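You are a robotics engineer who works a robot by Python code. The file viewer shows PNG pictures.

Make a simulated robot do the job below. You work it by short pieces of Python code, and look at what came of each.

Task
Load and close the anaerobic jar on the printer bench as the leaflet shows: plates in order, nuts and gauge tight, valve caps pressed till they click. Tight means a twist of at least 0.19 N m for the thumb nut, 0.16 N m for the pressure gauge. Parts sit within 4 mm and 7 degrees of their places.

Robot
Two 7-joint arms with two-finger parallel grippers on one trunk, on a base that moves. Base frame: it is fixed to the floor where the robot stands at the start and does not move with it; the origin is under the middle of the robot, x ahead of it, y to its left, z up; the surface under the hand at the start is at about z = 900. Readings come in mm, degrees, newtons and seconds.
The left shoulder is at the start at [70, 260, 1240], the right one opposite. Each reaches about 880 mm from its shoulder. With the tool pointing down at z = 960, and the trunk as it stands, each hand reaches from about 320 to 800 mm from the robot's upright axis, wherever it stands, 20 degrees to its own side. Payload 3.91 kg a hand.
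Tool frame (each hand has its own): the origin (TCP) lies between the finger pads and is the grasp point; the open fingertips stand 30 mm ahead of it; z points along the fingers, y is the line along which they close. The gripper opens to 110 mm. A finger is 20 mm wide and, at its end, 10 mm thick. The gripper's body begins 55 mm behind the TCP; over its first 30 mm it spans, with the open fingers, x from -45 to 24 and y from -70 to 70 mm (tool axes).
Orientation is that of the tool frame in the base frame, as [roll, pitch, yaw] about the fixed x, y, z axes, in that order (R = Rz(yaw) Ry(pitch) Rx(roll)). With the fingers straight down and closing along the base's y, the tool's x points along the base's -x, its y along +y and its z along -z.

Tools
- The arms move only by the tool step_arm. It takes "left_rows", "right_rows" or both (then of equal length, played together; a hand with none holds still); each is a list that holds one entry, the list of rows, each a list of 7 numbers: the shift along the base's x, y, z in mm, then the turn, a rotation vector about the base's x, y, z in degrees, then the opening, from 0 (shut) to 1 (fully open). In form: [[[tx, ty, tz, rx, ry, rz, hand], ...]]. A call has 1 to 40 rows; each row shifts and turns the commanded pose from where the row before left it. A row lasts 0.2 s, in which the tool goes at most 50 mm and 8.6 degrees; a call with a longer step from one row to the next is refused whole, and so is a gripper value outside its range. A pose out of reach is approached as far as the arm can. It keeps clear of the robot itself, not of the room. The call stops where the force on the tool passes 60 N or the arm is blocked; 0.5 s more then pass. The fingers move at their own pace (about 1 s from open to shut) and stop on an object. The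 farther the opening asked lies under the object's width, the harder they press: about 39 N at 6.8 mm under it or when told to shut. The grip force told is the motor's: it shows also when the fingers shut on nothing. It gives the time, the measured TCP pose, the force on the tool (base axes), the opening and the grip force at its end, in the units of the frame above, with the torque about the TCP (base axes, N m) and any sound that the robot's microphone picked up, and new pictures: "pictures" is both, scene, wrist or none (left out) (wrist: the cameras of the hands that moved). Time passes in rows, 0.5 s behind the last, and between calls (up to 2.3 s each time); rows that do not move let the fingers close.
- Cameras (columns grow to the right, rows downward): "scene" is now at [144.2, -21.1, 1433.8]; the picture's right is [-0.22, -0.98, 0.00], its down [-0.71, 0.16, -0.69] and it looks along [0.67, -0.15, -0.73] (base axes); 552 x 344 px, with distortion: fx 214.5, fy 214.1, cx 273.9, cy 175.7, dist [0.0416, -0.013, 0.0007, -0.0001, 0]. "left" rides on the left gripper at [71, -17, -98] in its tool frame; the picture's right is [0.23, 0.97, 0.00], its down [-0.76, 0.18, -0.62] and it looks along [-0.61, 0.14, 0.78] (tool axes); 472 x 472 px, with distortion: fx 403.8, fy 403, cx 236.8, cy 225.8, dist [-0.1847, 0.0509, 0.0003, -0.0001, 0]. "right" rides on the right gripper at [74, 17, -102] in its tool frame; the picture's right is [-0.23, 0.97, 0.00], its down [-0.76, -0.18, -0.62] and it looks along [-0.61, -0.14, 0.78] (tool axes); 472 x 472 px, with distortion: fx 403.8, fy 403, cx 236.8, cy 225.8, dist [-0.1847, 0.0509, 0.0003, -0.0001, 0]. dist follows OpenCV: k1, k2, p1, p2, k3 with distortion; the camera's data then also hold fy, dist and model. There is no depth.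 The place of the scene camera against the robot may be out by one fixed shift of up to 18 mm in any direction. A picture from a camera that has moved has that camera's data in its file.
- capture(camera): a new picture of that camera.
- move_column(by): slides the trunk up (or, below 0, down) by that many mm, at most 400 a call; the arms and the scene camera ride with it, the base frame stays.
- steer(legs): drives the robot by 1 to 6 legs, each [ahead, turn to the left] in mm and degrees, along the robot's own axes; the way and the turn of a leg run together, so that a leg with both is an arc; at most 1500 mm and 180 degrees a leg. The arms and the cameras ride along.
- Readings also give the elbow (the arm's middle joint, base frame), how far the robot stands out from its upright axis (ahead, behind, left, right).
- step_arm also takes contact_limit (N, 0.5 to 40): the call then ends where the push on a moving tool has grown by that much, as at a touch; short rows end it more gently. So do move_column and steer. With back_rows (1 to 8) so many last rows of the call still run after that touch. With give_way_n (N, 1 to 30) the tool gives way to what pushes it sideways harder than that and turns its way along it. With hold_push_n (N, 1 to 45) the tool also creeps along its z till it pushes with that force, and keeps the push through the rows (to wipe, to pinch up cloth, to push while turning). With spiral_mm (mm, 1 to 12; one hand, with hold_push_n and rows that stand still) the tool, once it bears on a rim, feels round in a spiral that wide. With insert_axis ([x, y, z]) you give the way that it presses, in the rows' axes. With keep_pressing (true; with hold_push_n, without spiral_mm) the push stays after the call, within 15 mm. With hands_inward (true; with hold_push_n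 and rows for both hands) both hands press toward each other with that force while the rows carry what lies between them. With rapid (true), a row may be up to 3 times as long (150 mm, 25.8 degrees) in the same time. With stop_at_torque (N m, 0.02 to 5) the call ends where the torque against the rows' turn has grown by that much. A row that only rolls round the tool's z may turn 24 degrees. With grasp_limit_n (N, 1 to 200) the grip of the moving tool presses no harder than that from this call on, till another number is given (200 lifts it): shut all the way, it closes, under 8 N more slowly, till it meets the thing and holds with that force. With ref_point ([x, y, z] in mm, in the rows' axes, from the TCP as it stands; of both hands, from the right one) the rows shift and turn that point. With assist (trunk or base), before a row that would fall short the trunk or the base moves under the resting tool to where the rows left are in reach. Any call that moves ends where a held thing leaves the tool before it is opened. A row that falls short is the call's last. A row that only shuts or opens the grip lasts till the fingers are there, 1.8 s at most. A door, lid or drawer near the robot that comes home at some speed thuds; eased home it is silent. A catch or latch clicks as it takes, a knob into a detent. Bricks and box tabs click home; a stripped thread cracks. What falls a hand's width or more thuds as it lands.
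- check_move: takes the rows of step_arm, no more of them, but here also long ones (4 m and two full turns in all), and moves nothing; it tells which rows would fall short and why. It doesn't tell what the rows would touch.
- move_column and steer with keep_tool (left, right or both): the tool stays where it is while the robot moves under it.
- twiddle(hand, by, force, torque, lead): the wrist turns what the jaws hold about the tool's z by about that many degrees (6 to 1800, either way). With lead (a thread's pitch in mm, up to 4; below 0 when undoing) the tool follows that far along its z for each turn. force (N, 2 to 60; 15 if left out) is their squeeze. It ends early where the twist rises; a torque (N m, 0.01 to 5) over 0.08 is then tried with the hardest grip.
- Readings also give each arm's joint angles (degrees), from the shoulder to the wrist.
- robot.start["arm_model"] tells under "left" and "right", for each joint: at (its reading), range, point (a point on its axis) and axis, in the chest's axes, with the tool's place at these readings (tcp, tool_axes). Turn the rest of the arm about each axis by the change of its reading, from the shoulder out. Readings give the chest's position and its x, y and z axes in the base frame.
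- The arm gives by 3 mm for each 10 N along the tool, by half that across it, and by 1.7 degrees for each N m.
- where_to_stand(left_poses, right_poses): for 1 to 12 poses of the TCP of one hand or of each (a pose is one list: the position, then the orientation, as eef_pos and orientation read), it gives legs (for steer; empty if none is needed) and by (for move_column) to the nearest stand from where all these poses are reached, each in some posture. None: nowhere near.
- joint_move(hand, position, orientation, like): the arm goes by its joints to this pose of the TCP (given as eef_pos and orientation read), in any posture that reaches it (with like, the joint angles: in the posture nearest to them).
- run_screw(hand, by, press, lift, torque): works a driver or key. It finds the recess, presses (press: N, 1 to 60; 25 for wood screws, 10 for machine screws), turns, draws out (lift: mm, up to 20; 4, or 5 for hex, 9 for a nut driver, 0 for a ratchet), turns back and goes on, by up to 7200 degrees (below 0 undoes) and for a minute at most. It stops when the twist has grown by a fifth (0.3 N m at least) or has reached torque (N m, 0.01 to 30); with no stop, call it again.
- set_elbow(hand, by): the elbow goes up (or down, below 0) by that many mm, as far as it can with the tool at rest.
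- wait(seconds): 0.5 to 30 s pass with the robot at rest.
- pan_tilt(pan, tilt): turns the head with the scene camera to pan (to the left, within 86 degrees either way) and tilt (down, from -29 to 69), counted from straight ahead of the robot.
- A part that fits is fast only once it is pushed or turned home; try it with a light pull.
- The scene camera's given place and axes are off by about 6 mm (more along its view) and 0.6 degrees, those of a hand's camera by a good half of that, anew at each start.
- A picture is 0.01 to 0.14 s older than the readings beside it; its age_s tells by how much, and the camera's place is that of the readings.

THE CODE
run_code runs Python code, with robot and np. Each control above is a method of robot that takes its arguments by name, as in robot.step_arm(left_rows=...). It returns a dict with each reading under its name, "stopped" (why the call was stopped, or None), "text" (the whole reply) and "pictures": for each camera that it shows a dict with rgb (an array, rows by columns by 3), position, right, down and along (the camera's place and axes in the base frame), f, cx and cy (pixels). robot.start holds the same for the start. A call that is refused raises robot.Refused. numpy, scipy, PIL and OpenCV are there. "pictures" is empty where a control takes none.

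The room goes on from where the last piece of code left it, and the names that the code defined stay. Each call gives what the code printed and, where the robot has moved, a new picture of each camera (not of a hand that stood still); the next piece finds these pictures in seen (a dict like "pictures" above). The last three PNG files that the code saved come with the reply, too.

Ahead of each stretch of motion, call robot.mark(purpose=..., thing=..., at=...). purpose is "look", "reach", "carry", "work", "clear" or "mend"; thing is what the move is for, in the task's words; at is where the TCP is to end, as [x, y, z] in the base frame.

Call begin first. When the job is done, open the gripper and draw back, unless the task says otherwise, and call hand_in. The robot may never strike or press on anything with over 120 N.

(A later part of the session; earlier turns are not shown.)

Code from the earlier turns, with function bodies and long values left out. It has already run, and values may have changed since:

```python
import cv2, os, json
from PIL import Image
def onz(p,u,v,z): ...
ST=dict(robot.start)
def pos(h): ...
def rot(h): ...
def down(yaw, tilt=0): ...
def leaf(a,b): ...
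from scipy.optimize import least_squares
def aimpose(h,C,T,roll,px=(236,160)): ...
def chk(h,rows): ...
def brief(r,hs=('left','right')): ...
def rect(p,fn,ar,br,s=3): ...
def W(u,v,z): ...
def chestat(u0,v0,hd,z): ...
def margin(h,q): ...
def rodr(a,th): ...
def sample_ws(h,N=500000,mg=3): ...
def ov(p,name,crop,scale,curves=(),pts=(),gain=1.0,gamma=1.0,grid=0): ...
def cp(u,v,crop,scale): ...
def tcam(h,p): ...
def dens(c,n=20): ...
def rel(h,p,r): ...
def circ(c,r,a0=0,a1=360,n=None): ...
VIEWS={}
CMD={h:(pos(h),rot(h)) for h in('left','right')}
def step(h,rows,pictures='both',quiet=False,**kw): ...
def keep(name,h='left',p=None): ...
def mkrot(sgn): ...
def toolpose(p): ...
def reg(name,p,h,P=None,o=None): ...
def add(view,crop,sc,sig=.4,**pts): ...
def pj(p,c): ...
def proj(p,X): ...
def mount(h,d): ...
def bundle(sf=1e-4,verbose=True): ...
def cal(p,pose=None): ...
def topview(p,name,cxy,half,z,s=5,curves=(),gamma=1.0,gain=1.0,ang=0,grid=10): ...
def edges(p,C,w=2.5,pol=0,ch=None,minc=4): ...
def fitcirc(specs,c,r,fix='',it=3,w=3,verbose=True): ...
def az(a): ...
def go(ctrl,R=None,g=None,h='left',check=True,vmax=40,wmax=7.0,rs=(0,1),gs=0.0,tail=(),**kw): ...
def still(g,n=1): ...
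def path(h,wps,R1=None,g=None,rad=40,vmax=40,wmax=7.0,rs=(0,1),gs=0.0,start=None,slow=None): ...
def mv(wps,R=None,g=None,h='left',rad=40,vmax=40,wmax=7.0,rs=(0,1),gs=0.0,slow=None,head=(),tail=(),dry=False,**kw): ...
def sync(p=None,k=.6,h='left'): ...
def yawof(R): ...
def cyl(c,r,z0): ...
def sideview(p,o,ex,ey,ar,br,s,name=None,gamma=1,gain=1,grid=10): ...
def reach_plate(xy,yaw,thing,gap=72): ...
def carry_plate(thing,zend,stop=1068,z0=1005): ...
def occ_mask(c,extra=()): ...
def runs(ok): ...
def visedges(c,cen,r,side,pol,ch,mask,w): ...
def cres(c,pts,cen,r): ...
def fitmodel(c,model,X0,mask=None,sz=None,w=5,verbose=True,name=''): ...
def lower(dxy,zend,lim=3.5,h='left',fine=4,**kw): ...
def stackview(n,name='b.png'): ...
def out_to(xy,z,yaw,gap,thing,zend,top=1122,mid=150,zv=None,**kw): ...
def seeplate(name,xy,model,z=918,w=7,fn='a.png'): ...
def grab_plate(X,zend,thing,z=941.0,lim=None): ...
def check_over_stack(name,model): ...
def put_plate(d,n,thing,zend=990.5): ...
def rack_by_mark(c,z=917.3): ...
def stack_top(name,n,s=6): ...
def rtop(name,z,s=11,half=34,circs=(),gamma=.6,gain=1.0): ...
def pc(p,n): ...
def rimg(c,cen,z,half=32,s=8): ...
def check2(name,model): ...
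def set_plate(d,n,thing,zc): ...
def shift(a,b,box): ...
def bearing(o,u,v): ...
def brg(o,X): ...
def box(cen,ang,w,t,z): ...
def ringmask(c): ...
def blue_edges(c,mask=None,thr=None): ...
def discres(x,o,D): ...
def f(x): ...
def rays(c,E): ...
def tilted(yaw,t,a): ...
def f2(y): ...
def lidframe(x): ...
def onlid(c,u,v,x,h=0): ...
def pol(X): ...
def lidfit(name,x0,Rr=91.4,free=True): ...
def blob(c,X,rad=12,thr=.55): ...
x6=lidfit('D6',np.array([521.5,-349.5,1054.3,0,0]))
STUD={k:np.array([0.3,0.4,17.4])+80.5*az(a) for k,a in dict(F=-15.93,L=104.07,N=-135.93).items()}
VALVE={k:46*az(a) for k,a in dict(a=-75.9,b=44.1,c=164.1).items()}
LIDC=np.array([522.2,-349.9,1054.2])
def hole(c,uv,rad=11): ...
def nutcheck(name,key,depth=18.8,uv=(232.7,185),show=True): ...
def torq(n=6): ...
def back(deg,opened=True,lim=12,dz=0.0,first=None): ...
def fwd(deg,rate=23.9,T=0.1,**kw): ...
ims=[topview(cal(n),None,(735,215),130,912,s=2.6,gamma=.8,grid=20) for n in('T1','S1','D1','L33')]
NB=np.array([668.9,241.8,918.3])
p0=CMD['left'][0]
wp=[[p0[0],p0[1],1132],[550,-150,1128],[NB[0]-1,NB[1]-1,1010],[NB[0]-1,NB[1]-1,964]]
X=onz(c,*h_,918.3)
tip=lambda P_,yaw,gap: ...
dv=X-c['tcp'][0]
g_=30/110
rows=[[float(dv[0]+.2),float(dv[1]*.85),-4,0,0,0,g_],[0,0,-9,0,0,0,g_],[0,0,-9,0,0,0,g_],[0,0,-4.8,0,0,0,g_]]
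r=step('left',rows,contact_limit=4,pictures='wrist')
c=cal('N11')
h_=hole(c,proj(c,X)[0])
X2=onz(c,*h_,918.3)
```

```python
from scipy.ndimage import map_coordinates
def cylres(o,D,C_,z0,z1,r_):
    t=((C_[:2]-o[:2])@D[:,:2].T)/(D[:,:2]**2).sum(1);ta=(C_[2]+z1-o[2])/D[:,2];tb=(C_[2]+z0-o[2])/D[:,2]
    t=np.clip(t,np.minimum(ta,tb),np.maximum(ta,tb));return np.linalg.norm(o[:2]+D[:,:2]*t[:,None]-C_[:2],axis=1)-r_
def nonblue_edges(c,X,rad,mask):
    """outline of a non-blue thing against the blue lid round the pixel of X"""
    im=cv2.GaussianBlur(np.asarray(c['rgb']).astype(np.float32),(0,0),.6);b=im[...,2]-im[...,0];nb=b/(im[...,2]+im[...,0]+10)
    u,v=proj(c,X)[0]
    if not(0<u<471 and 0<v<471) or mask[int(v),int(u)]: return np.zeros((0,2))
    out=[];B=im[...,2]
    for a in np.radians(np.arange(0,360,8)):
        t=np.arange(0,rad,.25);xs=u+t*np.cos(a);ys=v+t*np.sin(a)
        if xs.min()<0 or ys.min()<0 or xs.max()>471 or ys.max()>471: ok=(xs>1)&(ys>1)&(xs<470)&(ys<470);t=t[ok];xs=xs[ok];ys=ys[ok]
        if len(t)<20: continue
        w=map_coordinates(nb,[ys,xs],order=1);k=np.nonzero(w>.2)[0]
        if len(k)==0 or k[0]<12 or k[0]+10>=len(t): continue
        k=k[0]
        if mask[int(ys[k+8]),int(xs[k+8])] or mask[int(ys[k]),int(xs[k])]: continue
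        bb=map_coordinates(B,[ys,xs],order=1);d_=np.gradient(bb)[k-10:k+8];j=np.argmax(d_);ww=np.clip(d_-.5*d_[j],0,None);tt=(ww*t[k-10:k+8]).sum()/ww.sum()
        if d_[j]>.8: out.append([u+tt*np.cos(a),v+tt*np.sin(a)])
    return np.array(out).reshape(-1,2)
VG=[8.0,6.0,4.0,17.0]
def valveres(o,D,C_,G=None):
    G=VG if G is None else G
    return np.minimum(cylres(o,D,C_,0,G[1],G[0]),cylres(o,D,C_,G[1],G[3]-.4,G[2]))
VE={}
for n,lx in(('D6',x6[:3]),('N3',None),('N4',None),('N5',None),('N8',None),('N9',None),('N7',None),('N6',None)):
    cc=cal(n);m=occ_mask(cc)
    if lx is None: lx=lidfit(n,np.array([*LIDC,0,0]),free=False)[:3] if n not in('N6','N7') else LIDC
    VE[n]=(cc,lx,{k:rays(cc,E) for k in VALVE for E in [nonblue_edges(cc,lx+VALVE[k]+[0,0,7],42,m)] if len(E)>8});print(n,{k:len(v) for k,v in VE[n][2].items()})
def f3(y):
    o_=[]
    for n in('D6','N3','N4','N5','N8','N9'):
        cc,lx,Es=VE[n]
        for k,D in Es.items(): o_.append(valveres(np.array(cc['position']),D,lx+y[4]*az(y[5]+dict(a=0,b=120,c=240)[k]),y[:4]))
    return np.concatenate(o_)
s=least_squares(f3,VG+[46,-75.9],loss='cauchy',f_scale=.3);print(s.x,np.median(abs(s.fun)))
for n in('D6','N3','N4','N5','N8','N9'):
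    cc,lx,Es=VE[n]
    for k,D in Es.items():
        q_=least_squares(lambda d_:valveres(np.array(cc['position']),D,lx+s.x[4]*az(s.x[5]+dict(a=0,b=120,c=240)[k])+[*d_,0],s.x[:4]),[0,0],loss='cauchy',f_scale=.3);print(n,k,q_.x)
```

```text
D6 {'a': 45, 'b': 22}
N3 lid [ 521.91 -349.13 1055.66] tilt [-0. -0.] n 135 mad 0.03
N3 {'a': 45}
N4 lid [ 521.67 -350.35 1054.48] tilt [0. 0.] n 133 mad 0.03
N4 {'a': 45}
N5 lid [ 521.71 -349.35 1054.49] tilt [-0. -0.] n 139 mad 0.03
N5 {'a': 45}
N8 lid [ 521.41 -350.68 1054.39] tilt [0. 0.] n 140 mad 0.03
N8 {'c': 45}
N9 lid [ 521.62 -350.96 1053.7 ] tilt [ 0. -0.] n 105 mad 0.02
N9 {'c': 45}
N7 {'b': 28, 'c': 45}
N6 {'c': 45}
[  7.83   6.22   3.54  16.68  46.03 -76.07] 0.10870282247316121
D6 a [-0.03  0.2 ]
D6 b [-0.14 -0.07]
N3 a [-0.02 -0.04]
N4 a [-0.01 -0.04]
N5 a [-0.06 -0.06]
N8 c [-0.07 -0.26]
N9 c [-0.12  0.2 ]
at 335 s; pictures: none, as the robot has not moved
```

```python
VG=[7.83,6.22,3.54,16.68];VALVE={k:46.03*az(-76.07+a) for k,a in dict(a=0,b=120,c=240).items()}
def lidpose(name,valves='abc',x0=None,extra=None):
    c=cal(name);o=np.array(c['position']);m=occ_mask(c)
    if extra is not None: m=m|extra
    x=np.array(LIDC if x0 is None else x0,float)
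    Es={k:rays(c,E) for k in valves for E in [nonblue_edges(c,x+VALVE[k]+[0,0,7],42,m)] if len(E)>8}
    E=blue_edges(c,m);D=rays(c,E) if len(E) else np.zeros((0,3))
    X=o+D*((x[2]-o[2])/D[:,2])[:,None];rad=X[:,:2]-x[:2];far=(rad*D[:,:2]).sum(1)/np.linalg.norm(rad,axis=1)>0.03;D=D[far&(abs(np.linalg.norm(rad,axis=1)-91.4)<4)]
    def f(y):
        X=o+D*((y[2]-o[2])/D[:,2])[:,None]
        return np.concatenate([(np.linalg.norm(X[:,:2]-y[:2],axis=1)-91.4)*.7]+[valveres(o,Dv,y+VALVE[k]) for k,Dv in Es.items()]+[np.full(4,(y[2]-LIDC[2])*.15)])
    s=least_squares(f,x,loss='cauchy',f_scale=1.5);s=least_squares(f,s.x,loss='cauchy',f_scale=.25)
    print(name,'lid',s.x,'rim',len(D),{k:len(v) for k,v in Es.items()},'mad',round(np.median(abs(s.fun)),2));return s.x
for n in('D6','N3','N4','N5','N6','N7','N8','N9'): lidpose(n)
def nutcheck(name,key,depth=18.8,uv=(232.7,185),show=True):
    keep(name);c=cal(name);x=lidpose(name)
    P_,R_=c['tcp'];h_=hole(c,uv);Xn=onz(c,*h_,P_[2]-depth);e=Xn-(x[:3]+STUD[key]);print('hole px',h_,'nut in tool',R_.inv().apply(Xn-P_),'nut top-stud top',e,'tcp-stud',P_-(x[:3]+STUD[key]))
    if show: ov(c,'a.png',(0,0,472,340),3,gamma=.7,curves=[circ(x[:3],91.4),circ(x[:3]+STUD[key]-[0,0,17.4],3),circ(x[:3]+[0,0,20],11.5)]+[circ(x[:3]+v+[0,0,6.2],7.8) for v in VALVE.values()])
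    return e,x
SL=LIDC+STUD['L'];print(SL)
robot.mark(purpose='carry',thing='thumb nut',at=[float(SL[0]),float(SL[1]),1091.])
p0=CMD['left'][0]
wp=[[p0[0],p0[1],1000],[560,-100,1128],[SL[0]-.3,SL[1]-.3,1128],[SL[0]-.3,SL[1]-.3,1111]]
r=mv(wp,down(288),g=0.0,head=[[0,0,0,0,0,0,0]]*3,rad=[45,60,15],rs=(.08,.88),slow=(12,24,10),grasp_limit_n=200,pictures='wrist')
e,x=nutcheck('N12','L',20.1)
keep('RN12','right');ov(VIEWS['RN12'],'b.png',(135,25,245,135),9,gamma=.7,grid=10)
```

```text
D6 lid [ 522.39 -350.39 1054.05] rim 263 {'a': 45, 'b': 22} mad 0.05
N3 lid [ 521.91 -349.19 1055.6 ] rim 136 {'a': 45} mad 0.03
N4 lid [ 521.67 -350.39 1054.44] rim 133 {'a': 45} mad 0.03
N5 lid [ 521.69 -349.45 1054.37] rim 139 {'a': 45} mad 0.02
N6 lid [ 522.49 -349.52 1055.38] rim 6 {'c': 45} mad 0.08
N7 lid [ 521.43 -349.5  1055.33] rim 39 {'b': 28, 'c': 45} mad 0.09
N8 lid [ 521.18 -350.81 1054.08] rim 140 {'c': 45} mad 0.03
N9 lid [ 521.66 -350.91 1053.84] rim 105 {'c': 45} mad 0.05
[ 502.93 -271.42 1071.6 ]
t=340.9 stopped=None
 left: pos [504.8, -272.1, 1112.4] ori [179.8, 0.1, 107.8] F [-0.8, -0.5, -1.0] T [0.01, -0.01, -0.02] gap 23.7 gf 38.7 q [103.0, 15.0, -109.9, 112.3, -70.4, 5.4, 157.0]
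 chest [95.9, -37.0, 1381.3] base [95.4, -36.2, -43.1]
  >> left joints allow a turn about the tool's z of: [330.0, -10.0]
  cmd [ 502.63 -271.72 1111.  ] meas-cmd [ 2.17 -0.38  1.4 ] rot [-0.03 -0.22 -0.2 ]
N12 lid [ 521.09 -349.39 1055.19] rim 42 {'c': 25} mad 0.1
hole px [232.51 184.8 ] nut in tool [-0.67 -0.19 20.1 ] nut top-stud top [ 2.94 -2.04 20.12] tcp-stud [ 2.82 -1.33 40.22]
at 341 s; pictures: scene, left, a.png, b.png
```

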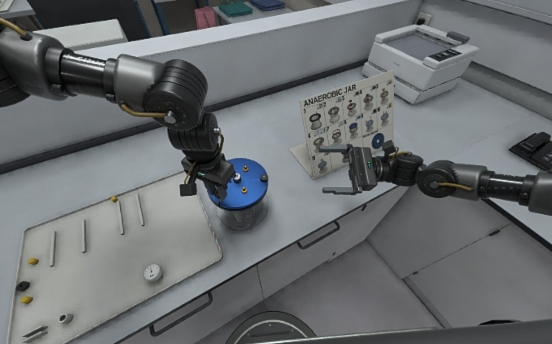

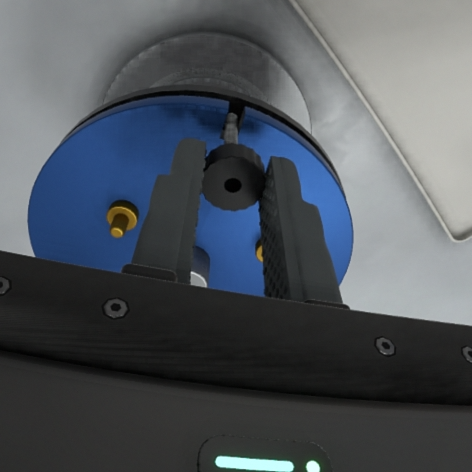

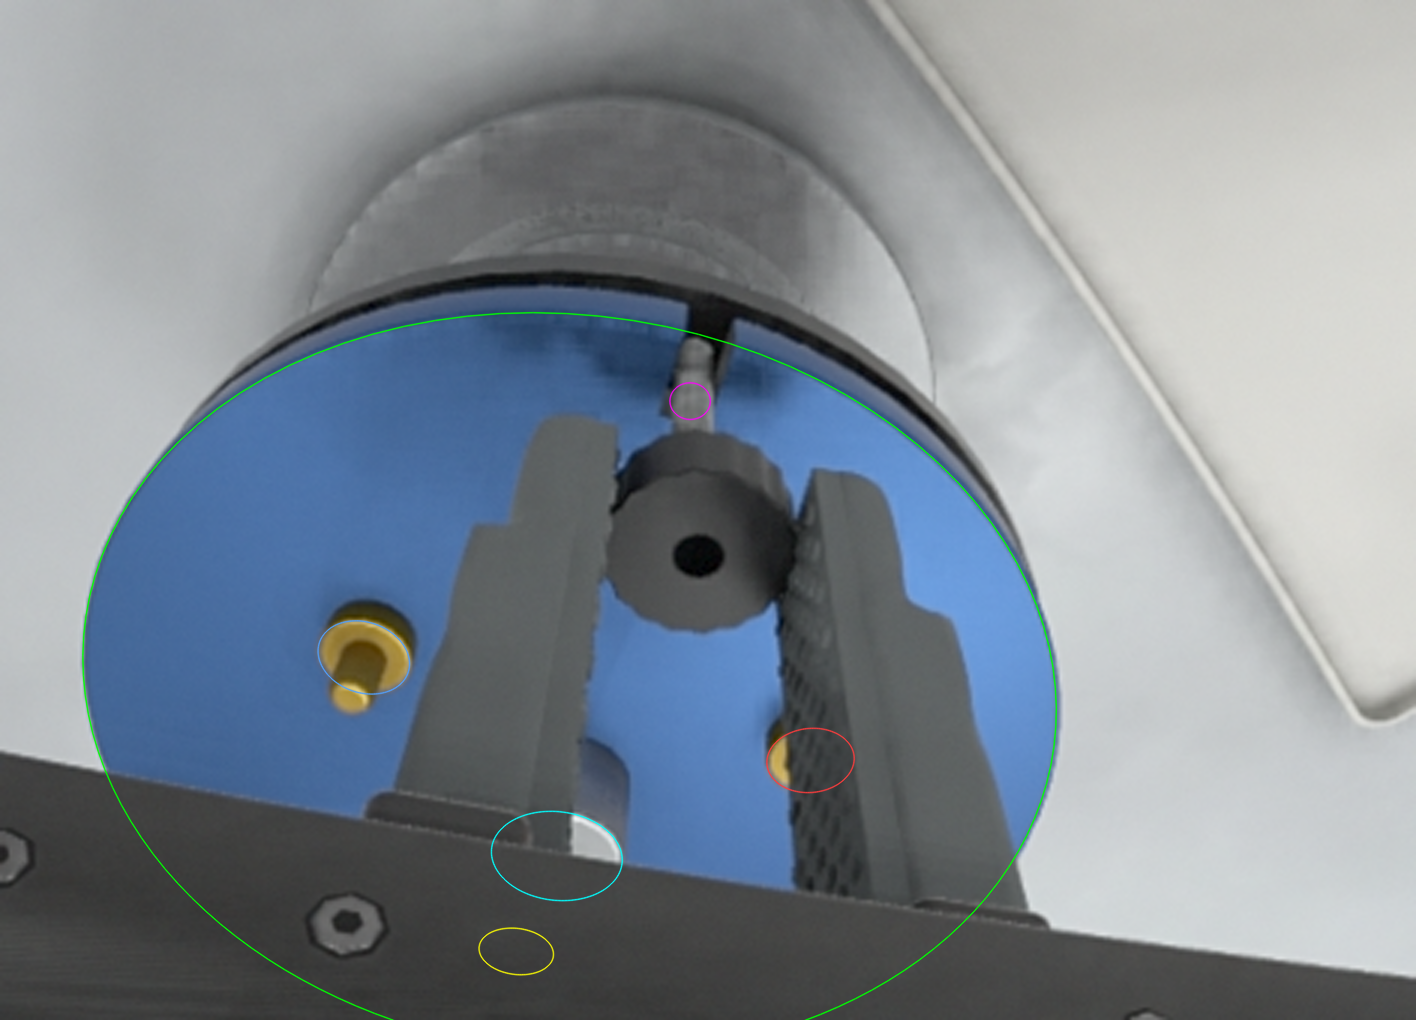

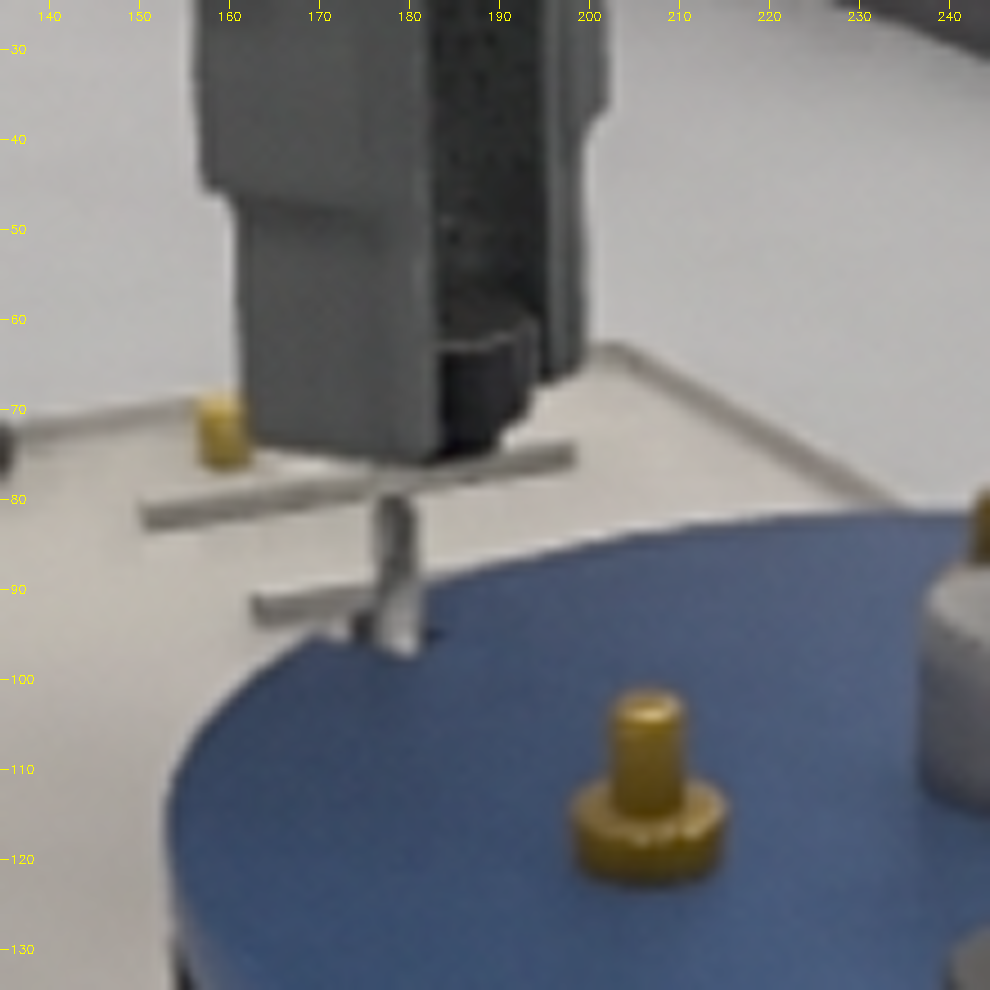

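```python
r=step('left',[[-2.4,2.0,-2,0,0,0,0],[0,0,-1.5,0,0,0,0]],pictures='wrist')
e,x=nutcheck('N13','L',20.1,show=False);c=cal('N13')
ov(c,'a.png',(170,80,300,220),7,gamma=.7,curves=[circ(x[:3],91.4),circ(x[:3]+STUD['L']-[0,0,17.4],3),circ(x[:3]+STUD['L']-[0,0,31.6],3)])
keep('RN13','right');ov(VIEWS['RN13'],'b.png',(150,45,220,115),12,gamma=.7,grid=10)
```

```text
t=341.6 stopped=None
 left: pos [502.3, -271.3, 1109.8] ori [179.8, 0.0, 107.7] F [1.2, -0.1, -0.4] T [0.01, -0.02, 0.04] gap 23.7 gf 38.9 q [102.7, 14.9, -109.9, 112.7, -70.3, 4.9, 157.5]
 chest [96.0, -37.1, 1381.3] base [95.4, -36.2, -43.1]
  >> left joints allow a turn about the tool's z of: [330.0, -10.0]
  cmd [ 500.23 -269.72 1107.5 ] meas-cmd [ 2.07 -1.58  2.3 ] rot [ 0.06 -0.19 -0.3 ]
N13 lid [ 521.94 -350.01 1055.61] rim 37 {'c': 22} mad 0.1
hole px [232.51 184.79] nut in tool [-0.67 -0.19 20.1 ] nut top-stud top [ 0.37 -0.32 16.91] tcp-stud [ 0.26  0.37 37.01]
at 342 s; pictures: scene, left, a.png, b.png
```

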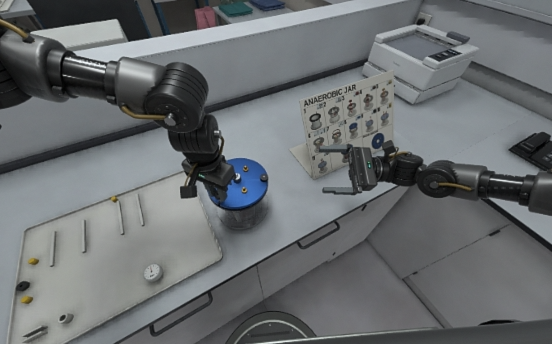

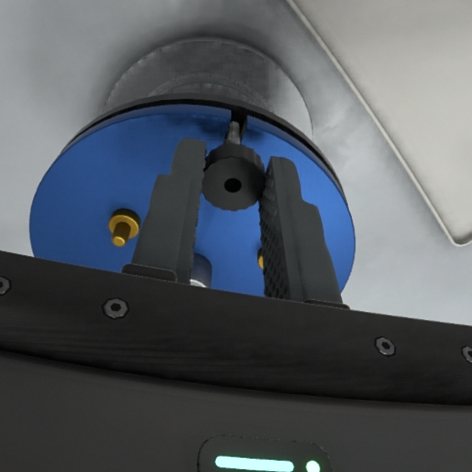

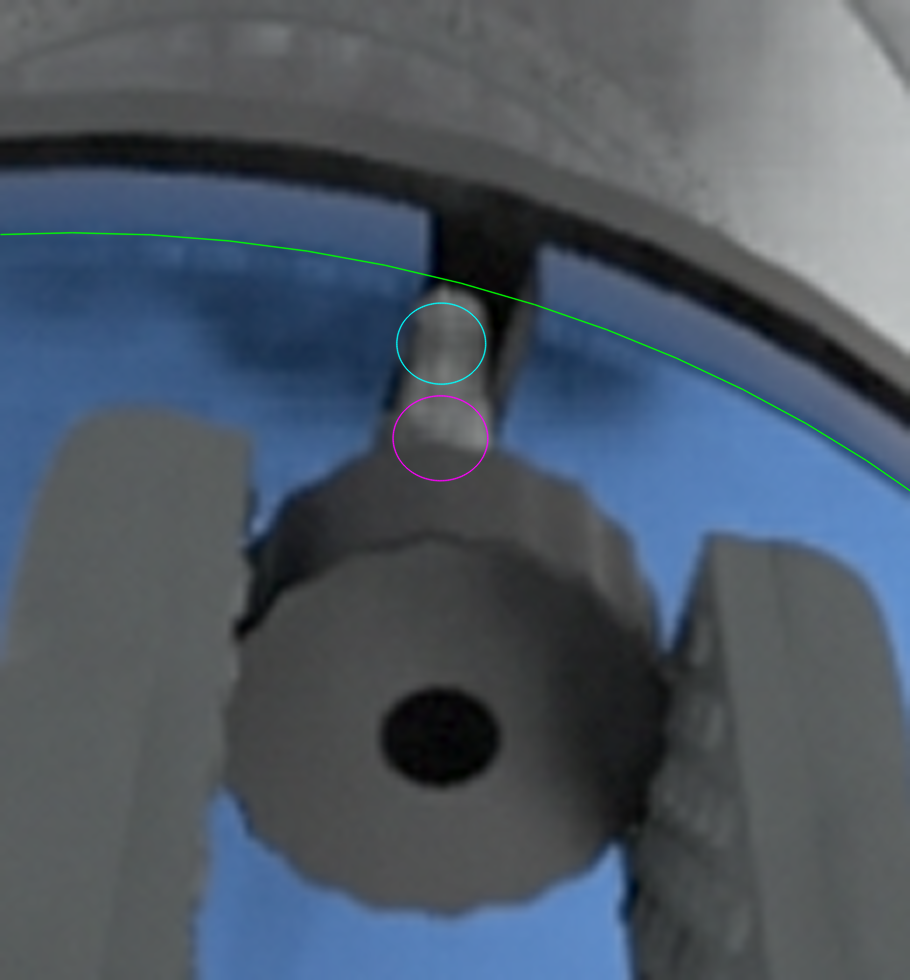

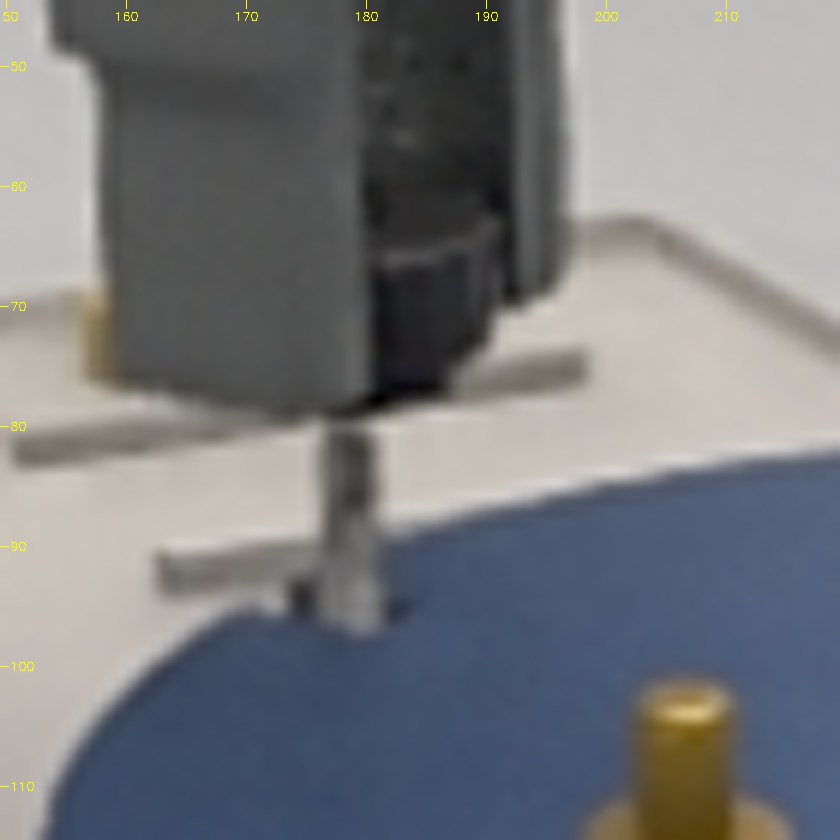

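```python
rows=[[-0.15,0.45,-1.5,0,0,0,0]]+[[0,0,-1.8,0,0,0,0]]*2+[[0,0,-3.5,0,0,0,0]]*2+[[0,0,-1.8,0,0,0,0]]*4
z0=pos('left')[2]
r=step('left',rows,contact_limit=3.5,pictures='wrist');print('sank',z0-pos('left')[2])
e,x=nutcheck('N14','L',20.1,show=False);c=cal('N14')
ov(c,'a.png',(170,100,300,230),7,gamma=.6)
keep('RN14','right');ov(VIEWS['RN14'],'b.png',(150,45,220,115),12,gamma=.7,grid=10)
```

```text
t=343.8 stopped=stopped in row 9 (left hand): the force on the tool changed by as much as was asked; the commanded pose now lies on the row's line, as far along as the tool got
 left: pos [503.0, -269.7, 1093.4] ori [179.8, 0.0, 107.8] F [-1.0, 1.6, -0.3] T [-0.01, 0.03, -0.02] gap 23.7 gf 38.4 q [101.3, 14.5, -111.6, 112.2, -68.9, 3.0, 157.2]
 chest [96.0, -37.2, 1381.8] base [95.4, -36.2, -43.1]
  >> left joints allow a turn about the tool's z of: [330.0, -10.0]
  >> stopped in row 9 (left hand): the force on the tool changed by as much as was asked; the commanded pose now lies on the row's line, as far along as the tool got
  cmd [ 500.08 -269.27 1088.2 ] meas-cmd [ 2.92 -0.43  5.2 ] rot [ 0.06 -0.19 -0.2 ]
sank 16.399999999999864
N14 lid [ 522.13 -349.14 1056.09] rim 25 {'c': 19} mad 0.1
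hole px [232.32 187.69] nut in tool [-1.95  0.03 20.1 ] nut top-stud top [ 0.71 -1.21  0.21] tcp-stud [-0.01  0.62 20.31]
at 344 s; pictures: scene, left, a.png, b.png
```

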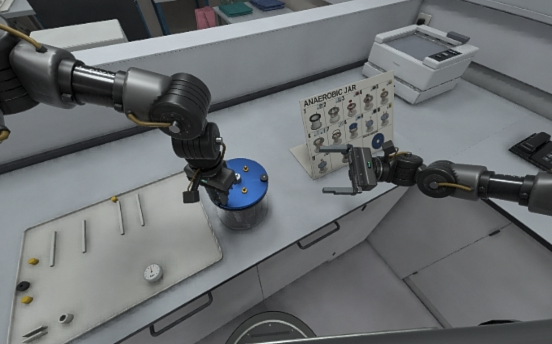

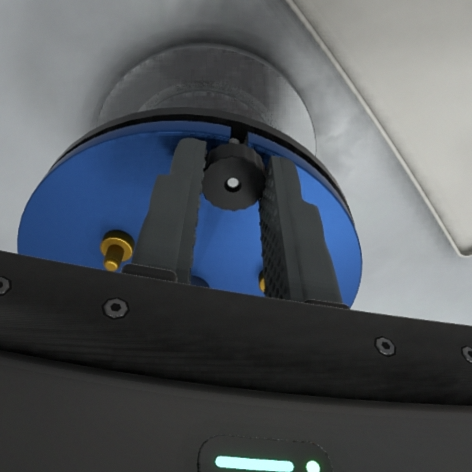

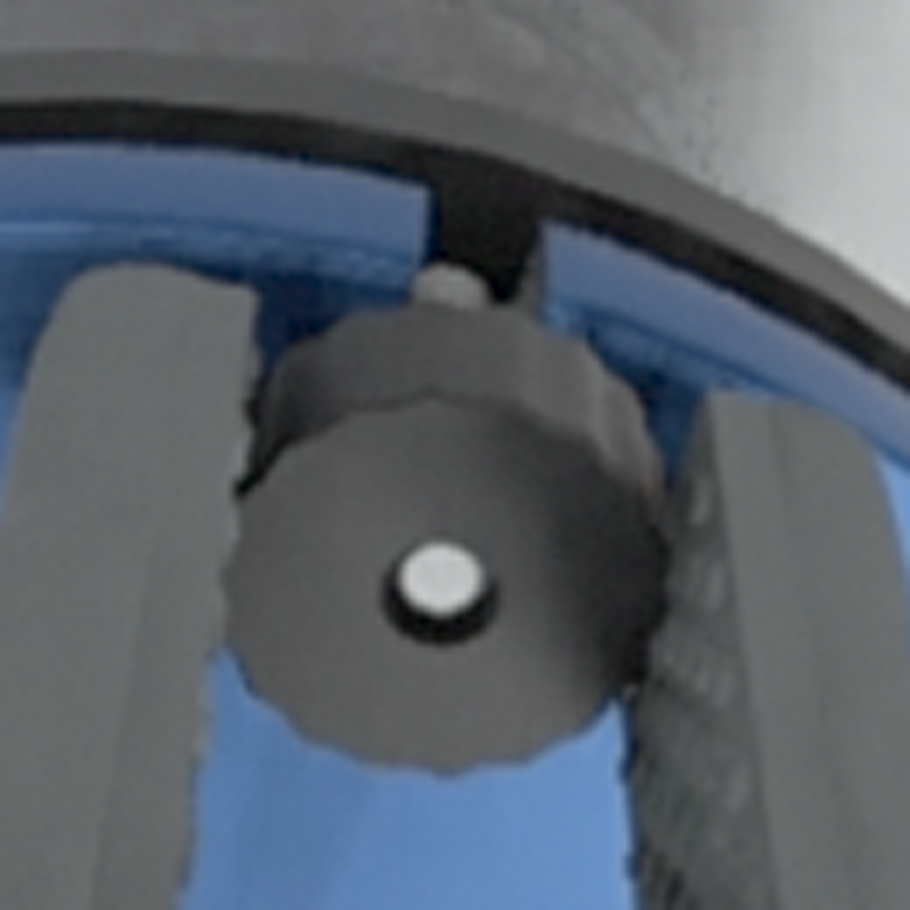

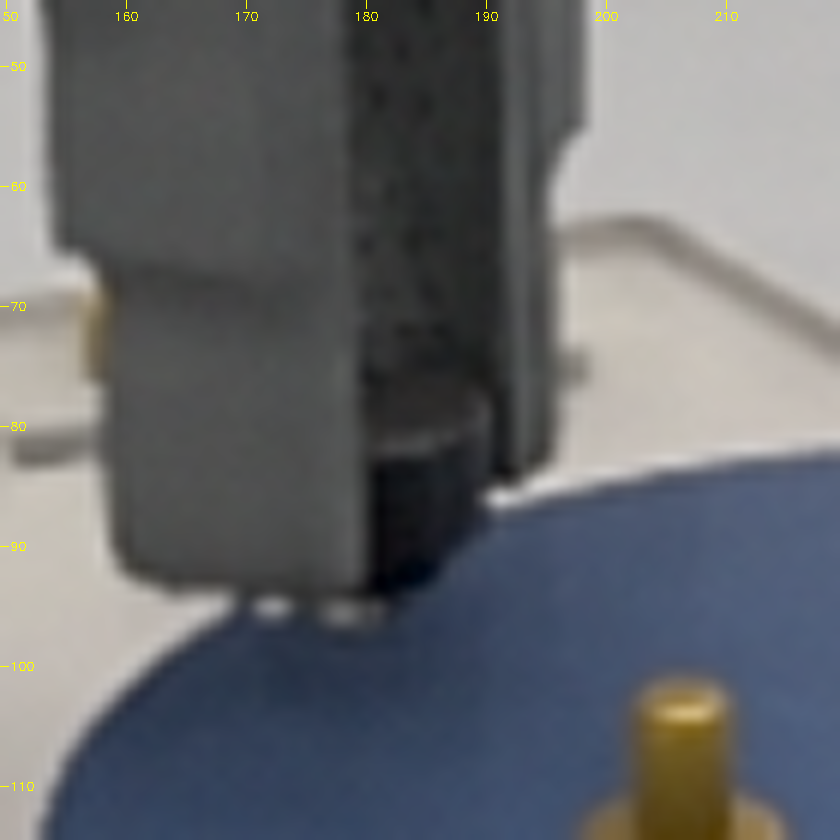

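```python
CMD['left']=(np.array([*CMD['left'][0][:2],1091.0]),CMD['left'][1])
robot.mark(purpose='work',thing='thumb nut',at=[float(SL[0]),float(SL[1]),1088.])
rows=[[0.7,-0.4,0,0,0,-8,0]]+[[0,0,0,0,0,-22.5,0]]*13
r=step('left',rows,hold_push_n=3,stop_at_torque=0.15,pictures='wrist')
keep('N15');x=lidpose('N15');c=cal('N15');print(c['tcp'][0]-(x+STUD['L']))
a_=ov(cal('N14'),None,(190,135,280,225),7,gamma=.6);b_=ov(cal('N15'),None,(190,135,280,225),7,gamma=.6);Image.fromarray(np.hstack([a_,b_])).save('a.png')
```

```text
t=347.3 stopped=None
 left: pos [501.9, -270.7, 1091.7] ori [179.8, -0.1, 167.2] F [-1.4, -1.4, 3.2] T [0.02, 0.02, 0.02] gap 23.7 gf 38.8 q [110.7, 9.4, -127.0, 113.2, -52.1, 6.9, -140.3]
 chest [94.9, -37.7, 1381.6] base [95.4, -36.2, -43.1]
  >> left joints allow a turn about the tool's z of: [30.0, -310.0]
  cmd [ 500.78 -269.67 1091.  ] meas-cmd [ 1.12 -1.03  0.7 ] rot [ 0.22  0.05 -0.3 ]
N15 lid [ 521.53 -350.01 1053.93] rim 0 {'c': 45} mad 0.05
[-0.18  1.02 20.38]
at 347 s; pictures: scene, left, a.png
```

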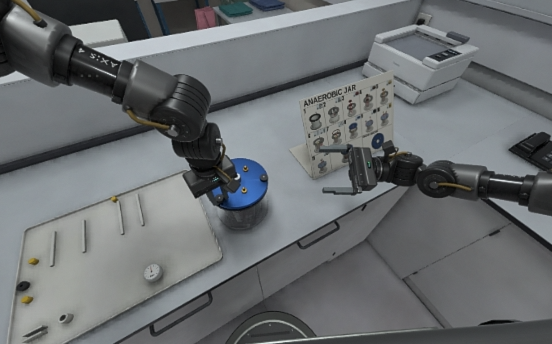

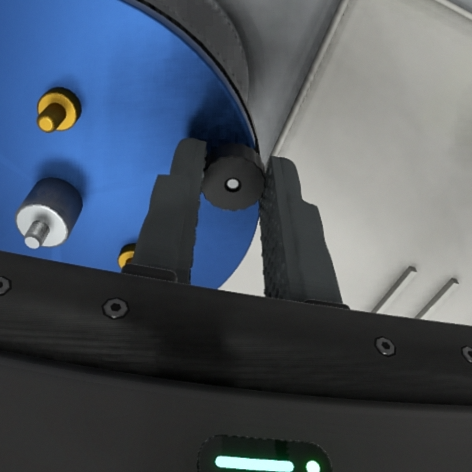

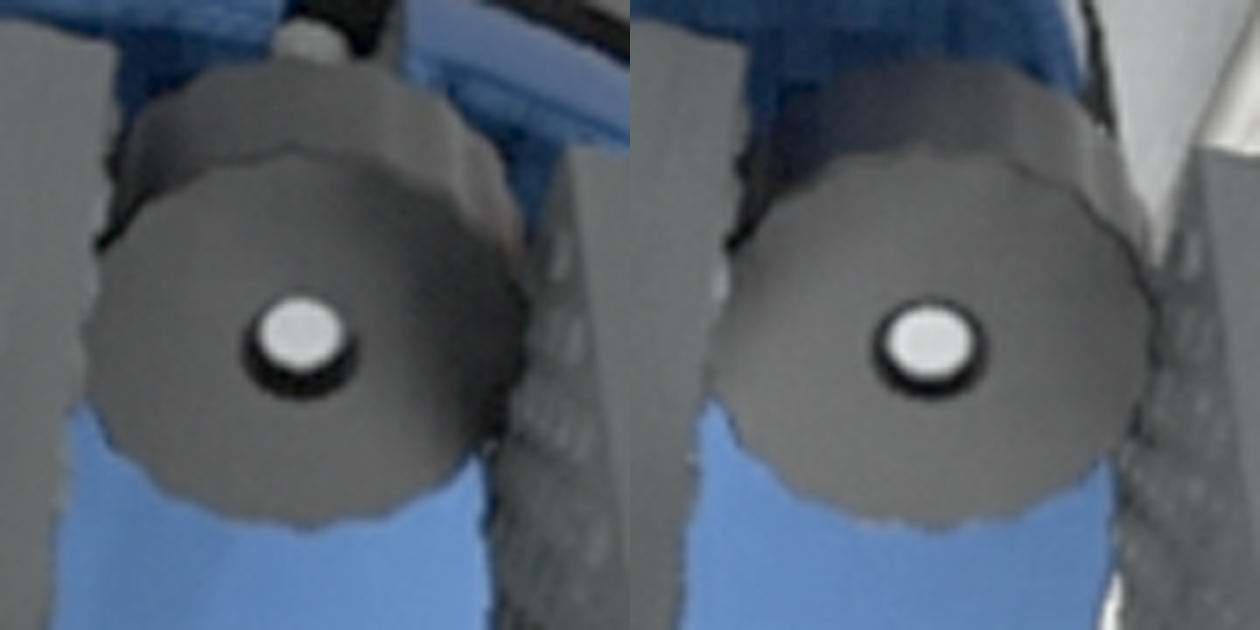

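```python
def rundown(stroke=300,maxn=5,T=0.1,lim=12,dz=-0.8,first_dz=0.0,go=None):
    tot=0
    for i in range(maxn):
        r=back(stroke,opened=False,lim=lim,dz=first_dz if i==0 else dz)
        if r['stopped']: brief(r,('left',));return r,tot
        y0=yawof(rot('left'));q0=ST['left_joint angles'][6]
        r=fwd(stroke,T=T)
        d_=(y0-yawof(rot('left'))+20)%360-20;tot+=d_;print('   stroke',i+1,'turned',round(d_),'total',round(tot))
        if r['stopped'] or np.linalg.norm(r['left_wrist_force'])>12: break
    return r,tot
r,tot=rundown(maxn=4)
keep('N16');x=lidpose('N16');c=cal('N16');print(c['tcp'][0]-(x+STUD['L']))
a_=ov(cal('N9'),None,(190,135,280,225),7,gamma=.6);b_=ov(cal('N16'),None,(190,135,280,225),7,gamma=.6);Image.fromarray(np.hstack([a_,b_])).save('a.png')
keep('RN16','right');ov(VIEWS['RN16'],'b.png',(130,20,370,200),5,gamma=.7,grid=10)
```

```text
t=355.8 stopped=None
 left: pos [501.9, -269.9, 1091.2] ori [179.7, 0.0, 167.2] F [0.4, -0.4, 0.2] T [-0.03, 0.03, 0.0] gap 22.6 gf 11.2 q [111.6, 8.7, -128.3, 113.2, -50.6, 7.3, -140.1]
 chest [96.1, -37.2, 1380.4] base [95.4, -36.2, -43.1]
  >> left joints allow a turn about the tool's z of: [30.0, -310.0]
   stroke 1 turned 300 total 300
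t=363.7 stopped=None
 left: pos [502.5, -270.7, 1089.5] ori [179.7, 0.2, 167.4] F [0.0, -0.6, 0.4] T [0.06, -0.01, 0.02] gap 24.1 gf 8.9 q [111.6, 8.5, -128.8, 113.3, -50.2, 6.9, -139.5]
 chest [96.2, -37.4, 1380.4] base [95.4, -36.2, -43.1]
  >> left joints allow a turn about the tool's z of: [30.0, -310.0]
   stroke 2 turned 300 total 600
t=371.5 stopped=None
 left: pos [502.3, -270.1, 1089.2] ori [179.7, 0.1, 167.0] F [-0.5, -0.3, 0.5] T [-0.03, 0.05, 0.01] gap 24.0 gf 9.7 q [110.1, 9.3, -127.0, 112.9, -52.3, 6.4, -140.5]
 chest [95.3, -37.9, 1381.9] base [95.4, -36.2, -43.1]
  >> left joints allow a turn about the tool's z of: [30.0, -310.0]
   stroke 3 turned 300 total 901
t=379.1 stopped=stopped in row 11 (left hand): the torque grew by the amount asked; the commanded pose is now the measured one
 left: pos [502.5, -270.4, 1087.2] ori [179.7, 0.1, -130.1] F [-0.4, -1.5, 0.5] T [-0.05, 0.04, -0.13] gap 22.5 gf 10.8 q [109.5, 9.8, -126.2, 112.7, -53.0, 6.4, -78.2]
 chest [96.3, -36.5, 1381.7] base [95.4, -36.2, -43.1]
  >> left joints allow a turn about the tool's z of: [100.0, -250.0]
  >> stopped in row 11 (left hand): the torque grew by the amount asked; the commanded pose is now the measured one
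   stroke 4 turned 238 total 1139
N16 lid [ 521.99 -350.06 1054.69] rim 135 {'b': 45} mad 0.03
[-0.02  1.05 16.06]
at 379 s; pictures: scene, left, a.png, b.png
```

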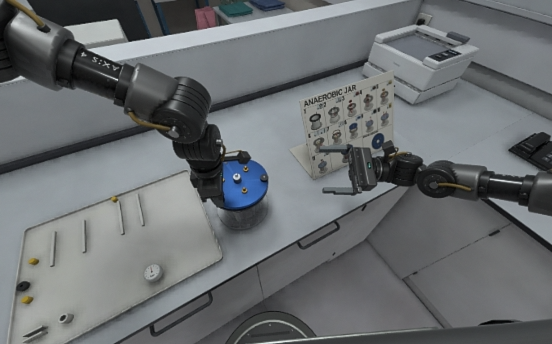

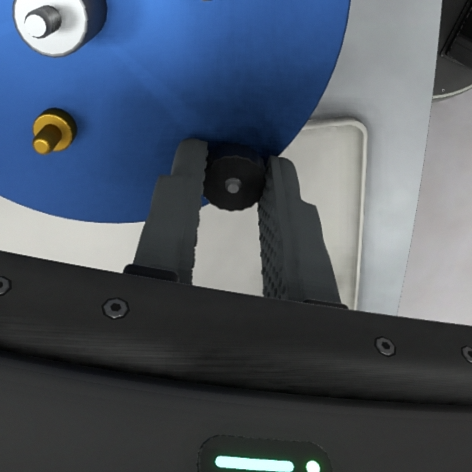

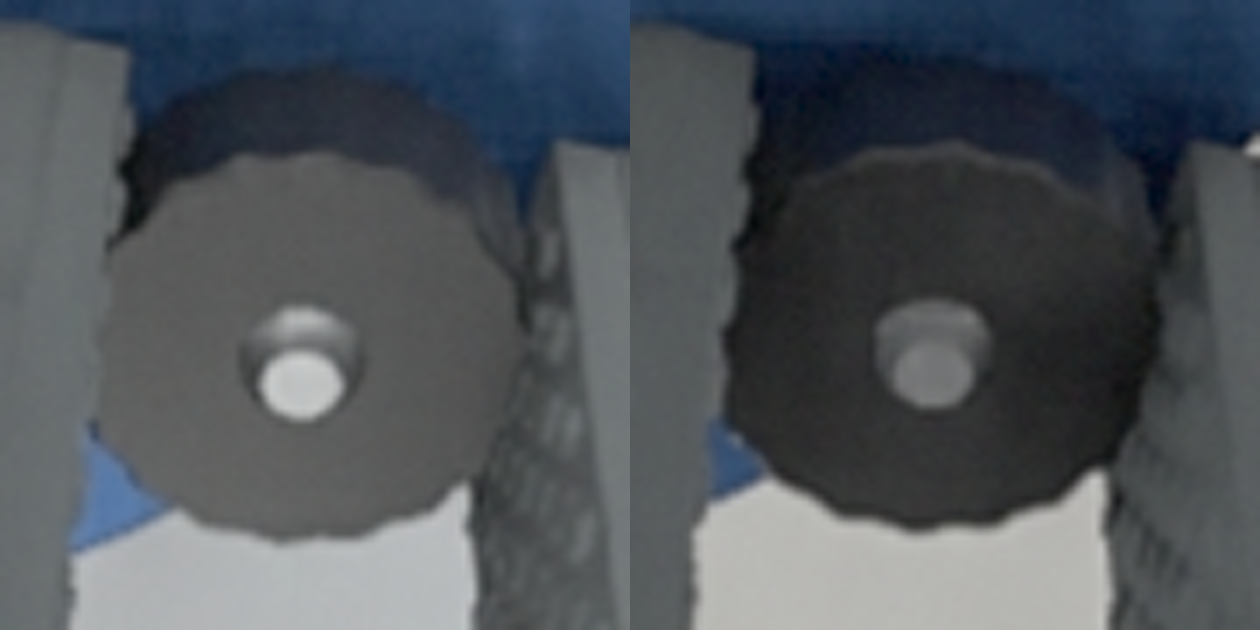

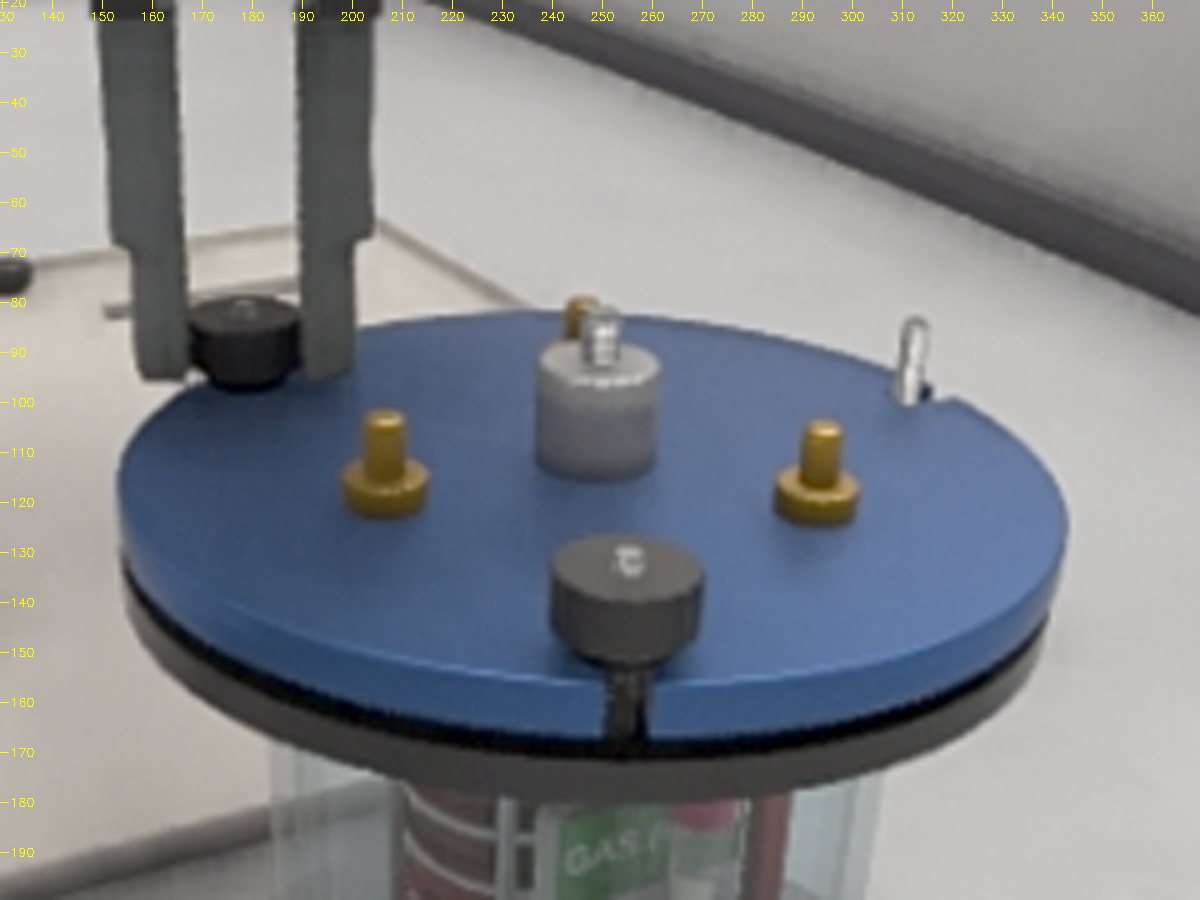

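```python
def sounds(r): return [l for l in r['text'].split('\n') if not any(k in l for k in('left_','right_','chest','robot x','stands','head','trunk','time:','joints allow'))]
def tighten(target=0.29,first=12,slope=0.0098,maxtot=60):
    CMD['left']=(pos('left'),rot('left'));tot=0;d_=first;head=[[0,0,0,0,0,0,0.0]]*2
    while tot<maxtot:
        n=int(np.ceil(d_/3))
        r=step('left',head+[[0,0,0,0,0,-d_/n,0.0]]*n,pictures=None,grasp_limit_n=200,quiet=True);tot+=d_;head=[];Tz=r['left_wrist_torque'][2]
        print(round(tot,1),r['left_wrist_torque'],r['left_wrist_force'],r['left_orientation'],r['left_finger_gap'],r['left_gripper_force'],r['stopped'],sounds(r))
        if Tz>=target-0.015 or r['stopped']: break
        d_=float(np.clip((target-Tz)/slope*.9,2,12))
    return r
r=tighten()
keep('N17');a_=ov(cal('N16'),None,(190,135,280,225),7,gamma=.5);b_=ov(cal('N17'),None,(190,135,280,225),7,gamma=.5);Image.fromarray(np.hstack([a_,b_])).save('a.png')
```

```text
12 [-0.02, -0.02, 0.16] [0.7, -1.3, 0.8] [179.7, 0.0, -141.6] 22.3 36.8 None []
23.9 [0.05, 0.08, 0.25] [2.5, -2.0, -0.1] [179.8, 0.0, -153.3] 22.3 36.5 None []
27.6 [0.11, 0.07, 0.23] [2.4, -1.0, 0.3] [179.8, 0.1, -157.2] 22.3 37.3 None []
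33.1 [0.07, 0.07, 0.32] [-0.4, -3.9, -0.1] [179.9, 0.1, -162.6] 22.3 37.0 None []
at 383 s; pictures: scene, left, a.png
```

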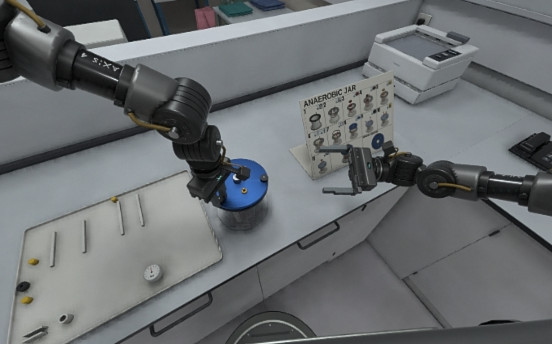

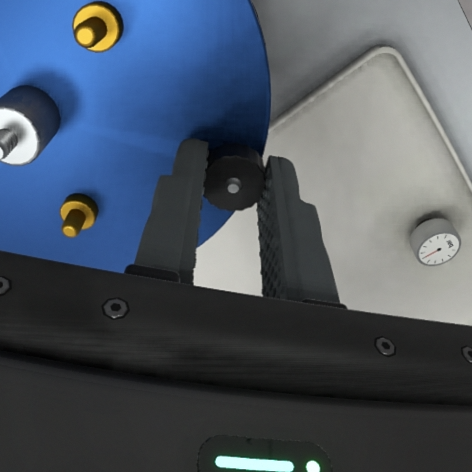

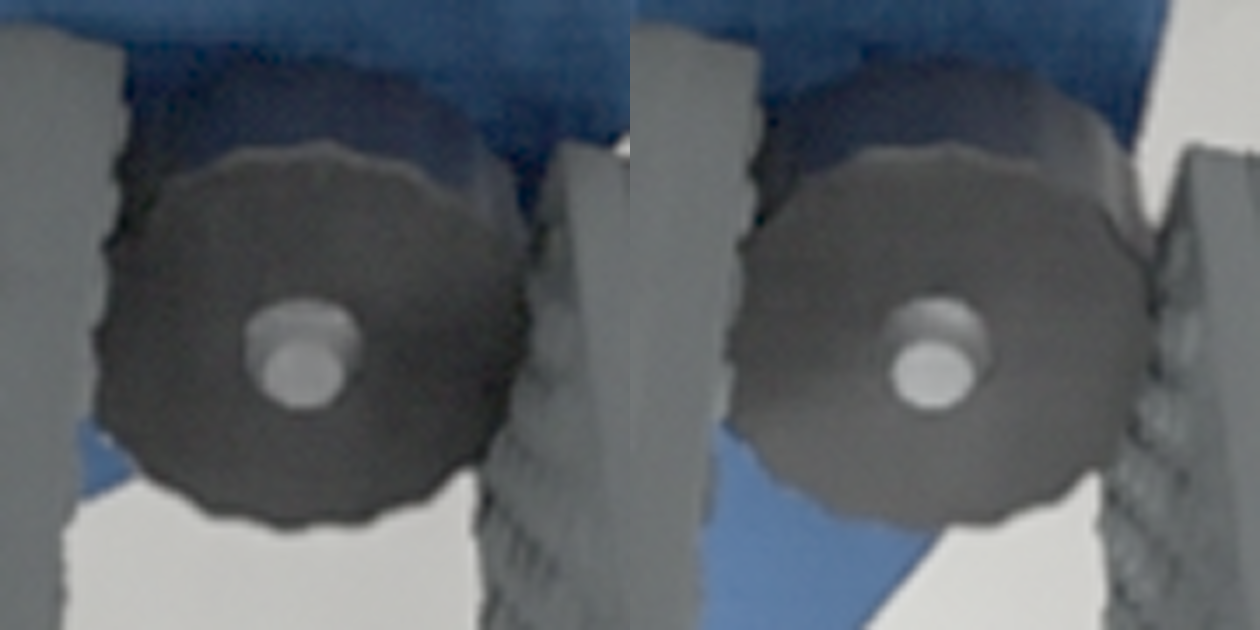

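```python
c10_=cal('N10');hC=hole(c10_,(464,170),7);NC=onz(c10_,*hC,918.3);print(hC,NC, onz(cal('D1'),58.7,220.8,918.3))
def mvy(wps,dyaw,g,rs=(.07,.9),head=(),**kw):
    """like mv, with a given turn about the vertical (any size), ending level"""
    pk={k:kw.pop(k) for k in('rad','vmax','slow','gs') if k in kw};R0_=CMD['left'][1];y1=yawof(R0_)+dyaw
    lev=np.degrees((down(yawof(R0_))*R0_.inv()).as_rotvec())
    vmax=pk.get('vmax',40)
    while True:
        rows=np.array(path('left',wps,None,g,pk.get('rad',40),vmax,7.0,(0,1),pk.get('gs',0.0),None,pk.get('slow')),float)
        s_=np.cumsum(np.linalg.norm(rows[:,:3],axis=1));s_/=s_[-1];w=((s_>rs[0])&(s_-np.diff(np.r_[0,s_])<rs[1])).astype(float)
        k=np.nonzero(w)[0];w[k[0]]=.5;w[k[-1]]=.5;w/=w.sum()
        if abs(dyaw)*w.max()<=8.4 or vmax<12: break
        vmax*=.94
    rows[:,5]=dyaw*w;rows[0,3:5]=lev[:2]
    rows=[list(map(float,t)) for t in head]+rows.tolist();t=chk('left',rows[:40])
    if 'every row' not in t or len(rows)>40: raise RuntimeError(str(len(rows))+' '+t)
    r=step('left',rows,**kw);CMD['left']=(CMD['left'][0],down(y1)) if not r['stopped'] else CMD['left'];return r
robot.mark(purpose='reach',thing='thumb nut',at=[float(NC[0]),float(NC[1]),937.5])
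p0=CMD['left'][0];y0=yawof(CMD['left'][1]);print(y0)
wp=[[p0[0],p0[1],1118],[600,-100,1105],[NC[0]-1,NC[1]-.5,1005],[NC[0]-1,NC[1]-.5,964]]
r=mvy(wp,251-y0,33/110,rs=(.035,.96),head=[[0,0,0,0,0,0,33/110]]*2,rad=[16,70,35],slow=(15,20,14),pictures='wrist')
keep('N18');c=cal('N18');h_=hole(c,proj(c,NC)[0]);X=onz(c,*h_,918.3);print(X,c['tcp'][0])
ov(c,'a.png',(80,20,400,280),4,gamma=.7,curves=[circ(X,12.2)]+tip(X+[0,0,-11],251,33)+tip(X+[0,0,-5],251,33))
```

```text
[464.3  169.97] [775.56 221.11 918.3 ] [775.95 221.34 918.3 ]
16.777551020408183
t=390.7 stopped=None
 left: pos [775.4, 220.5, 964.3] ori [-179.8, -0.4, 71.5] F [0.6, -0.7, -0.4] T [0.0, 0.04, -0.02] gap 33.3 gf 0.0 q [92.2, 84.9, -127.1, 89.5, -55.4, 0.2, 29.3]
 chest [95.9, -37.4, 1382.5] base [95.4, -36.2, -43.1]
  >> left joints allow a turn about the tool's z of: [200.0, -140.0]
  cmd [774.56 220.61 964.  ] meas-cmd [ 0.84 -0.11  0.3 ] rot [0.44 0.06 0.5 ]
[775.61 221.58 918.3 ] [776.04 219.9  964.4 ]
at 391 s; pictures: scene, left, a.png
```

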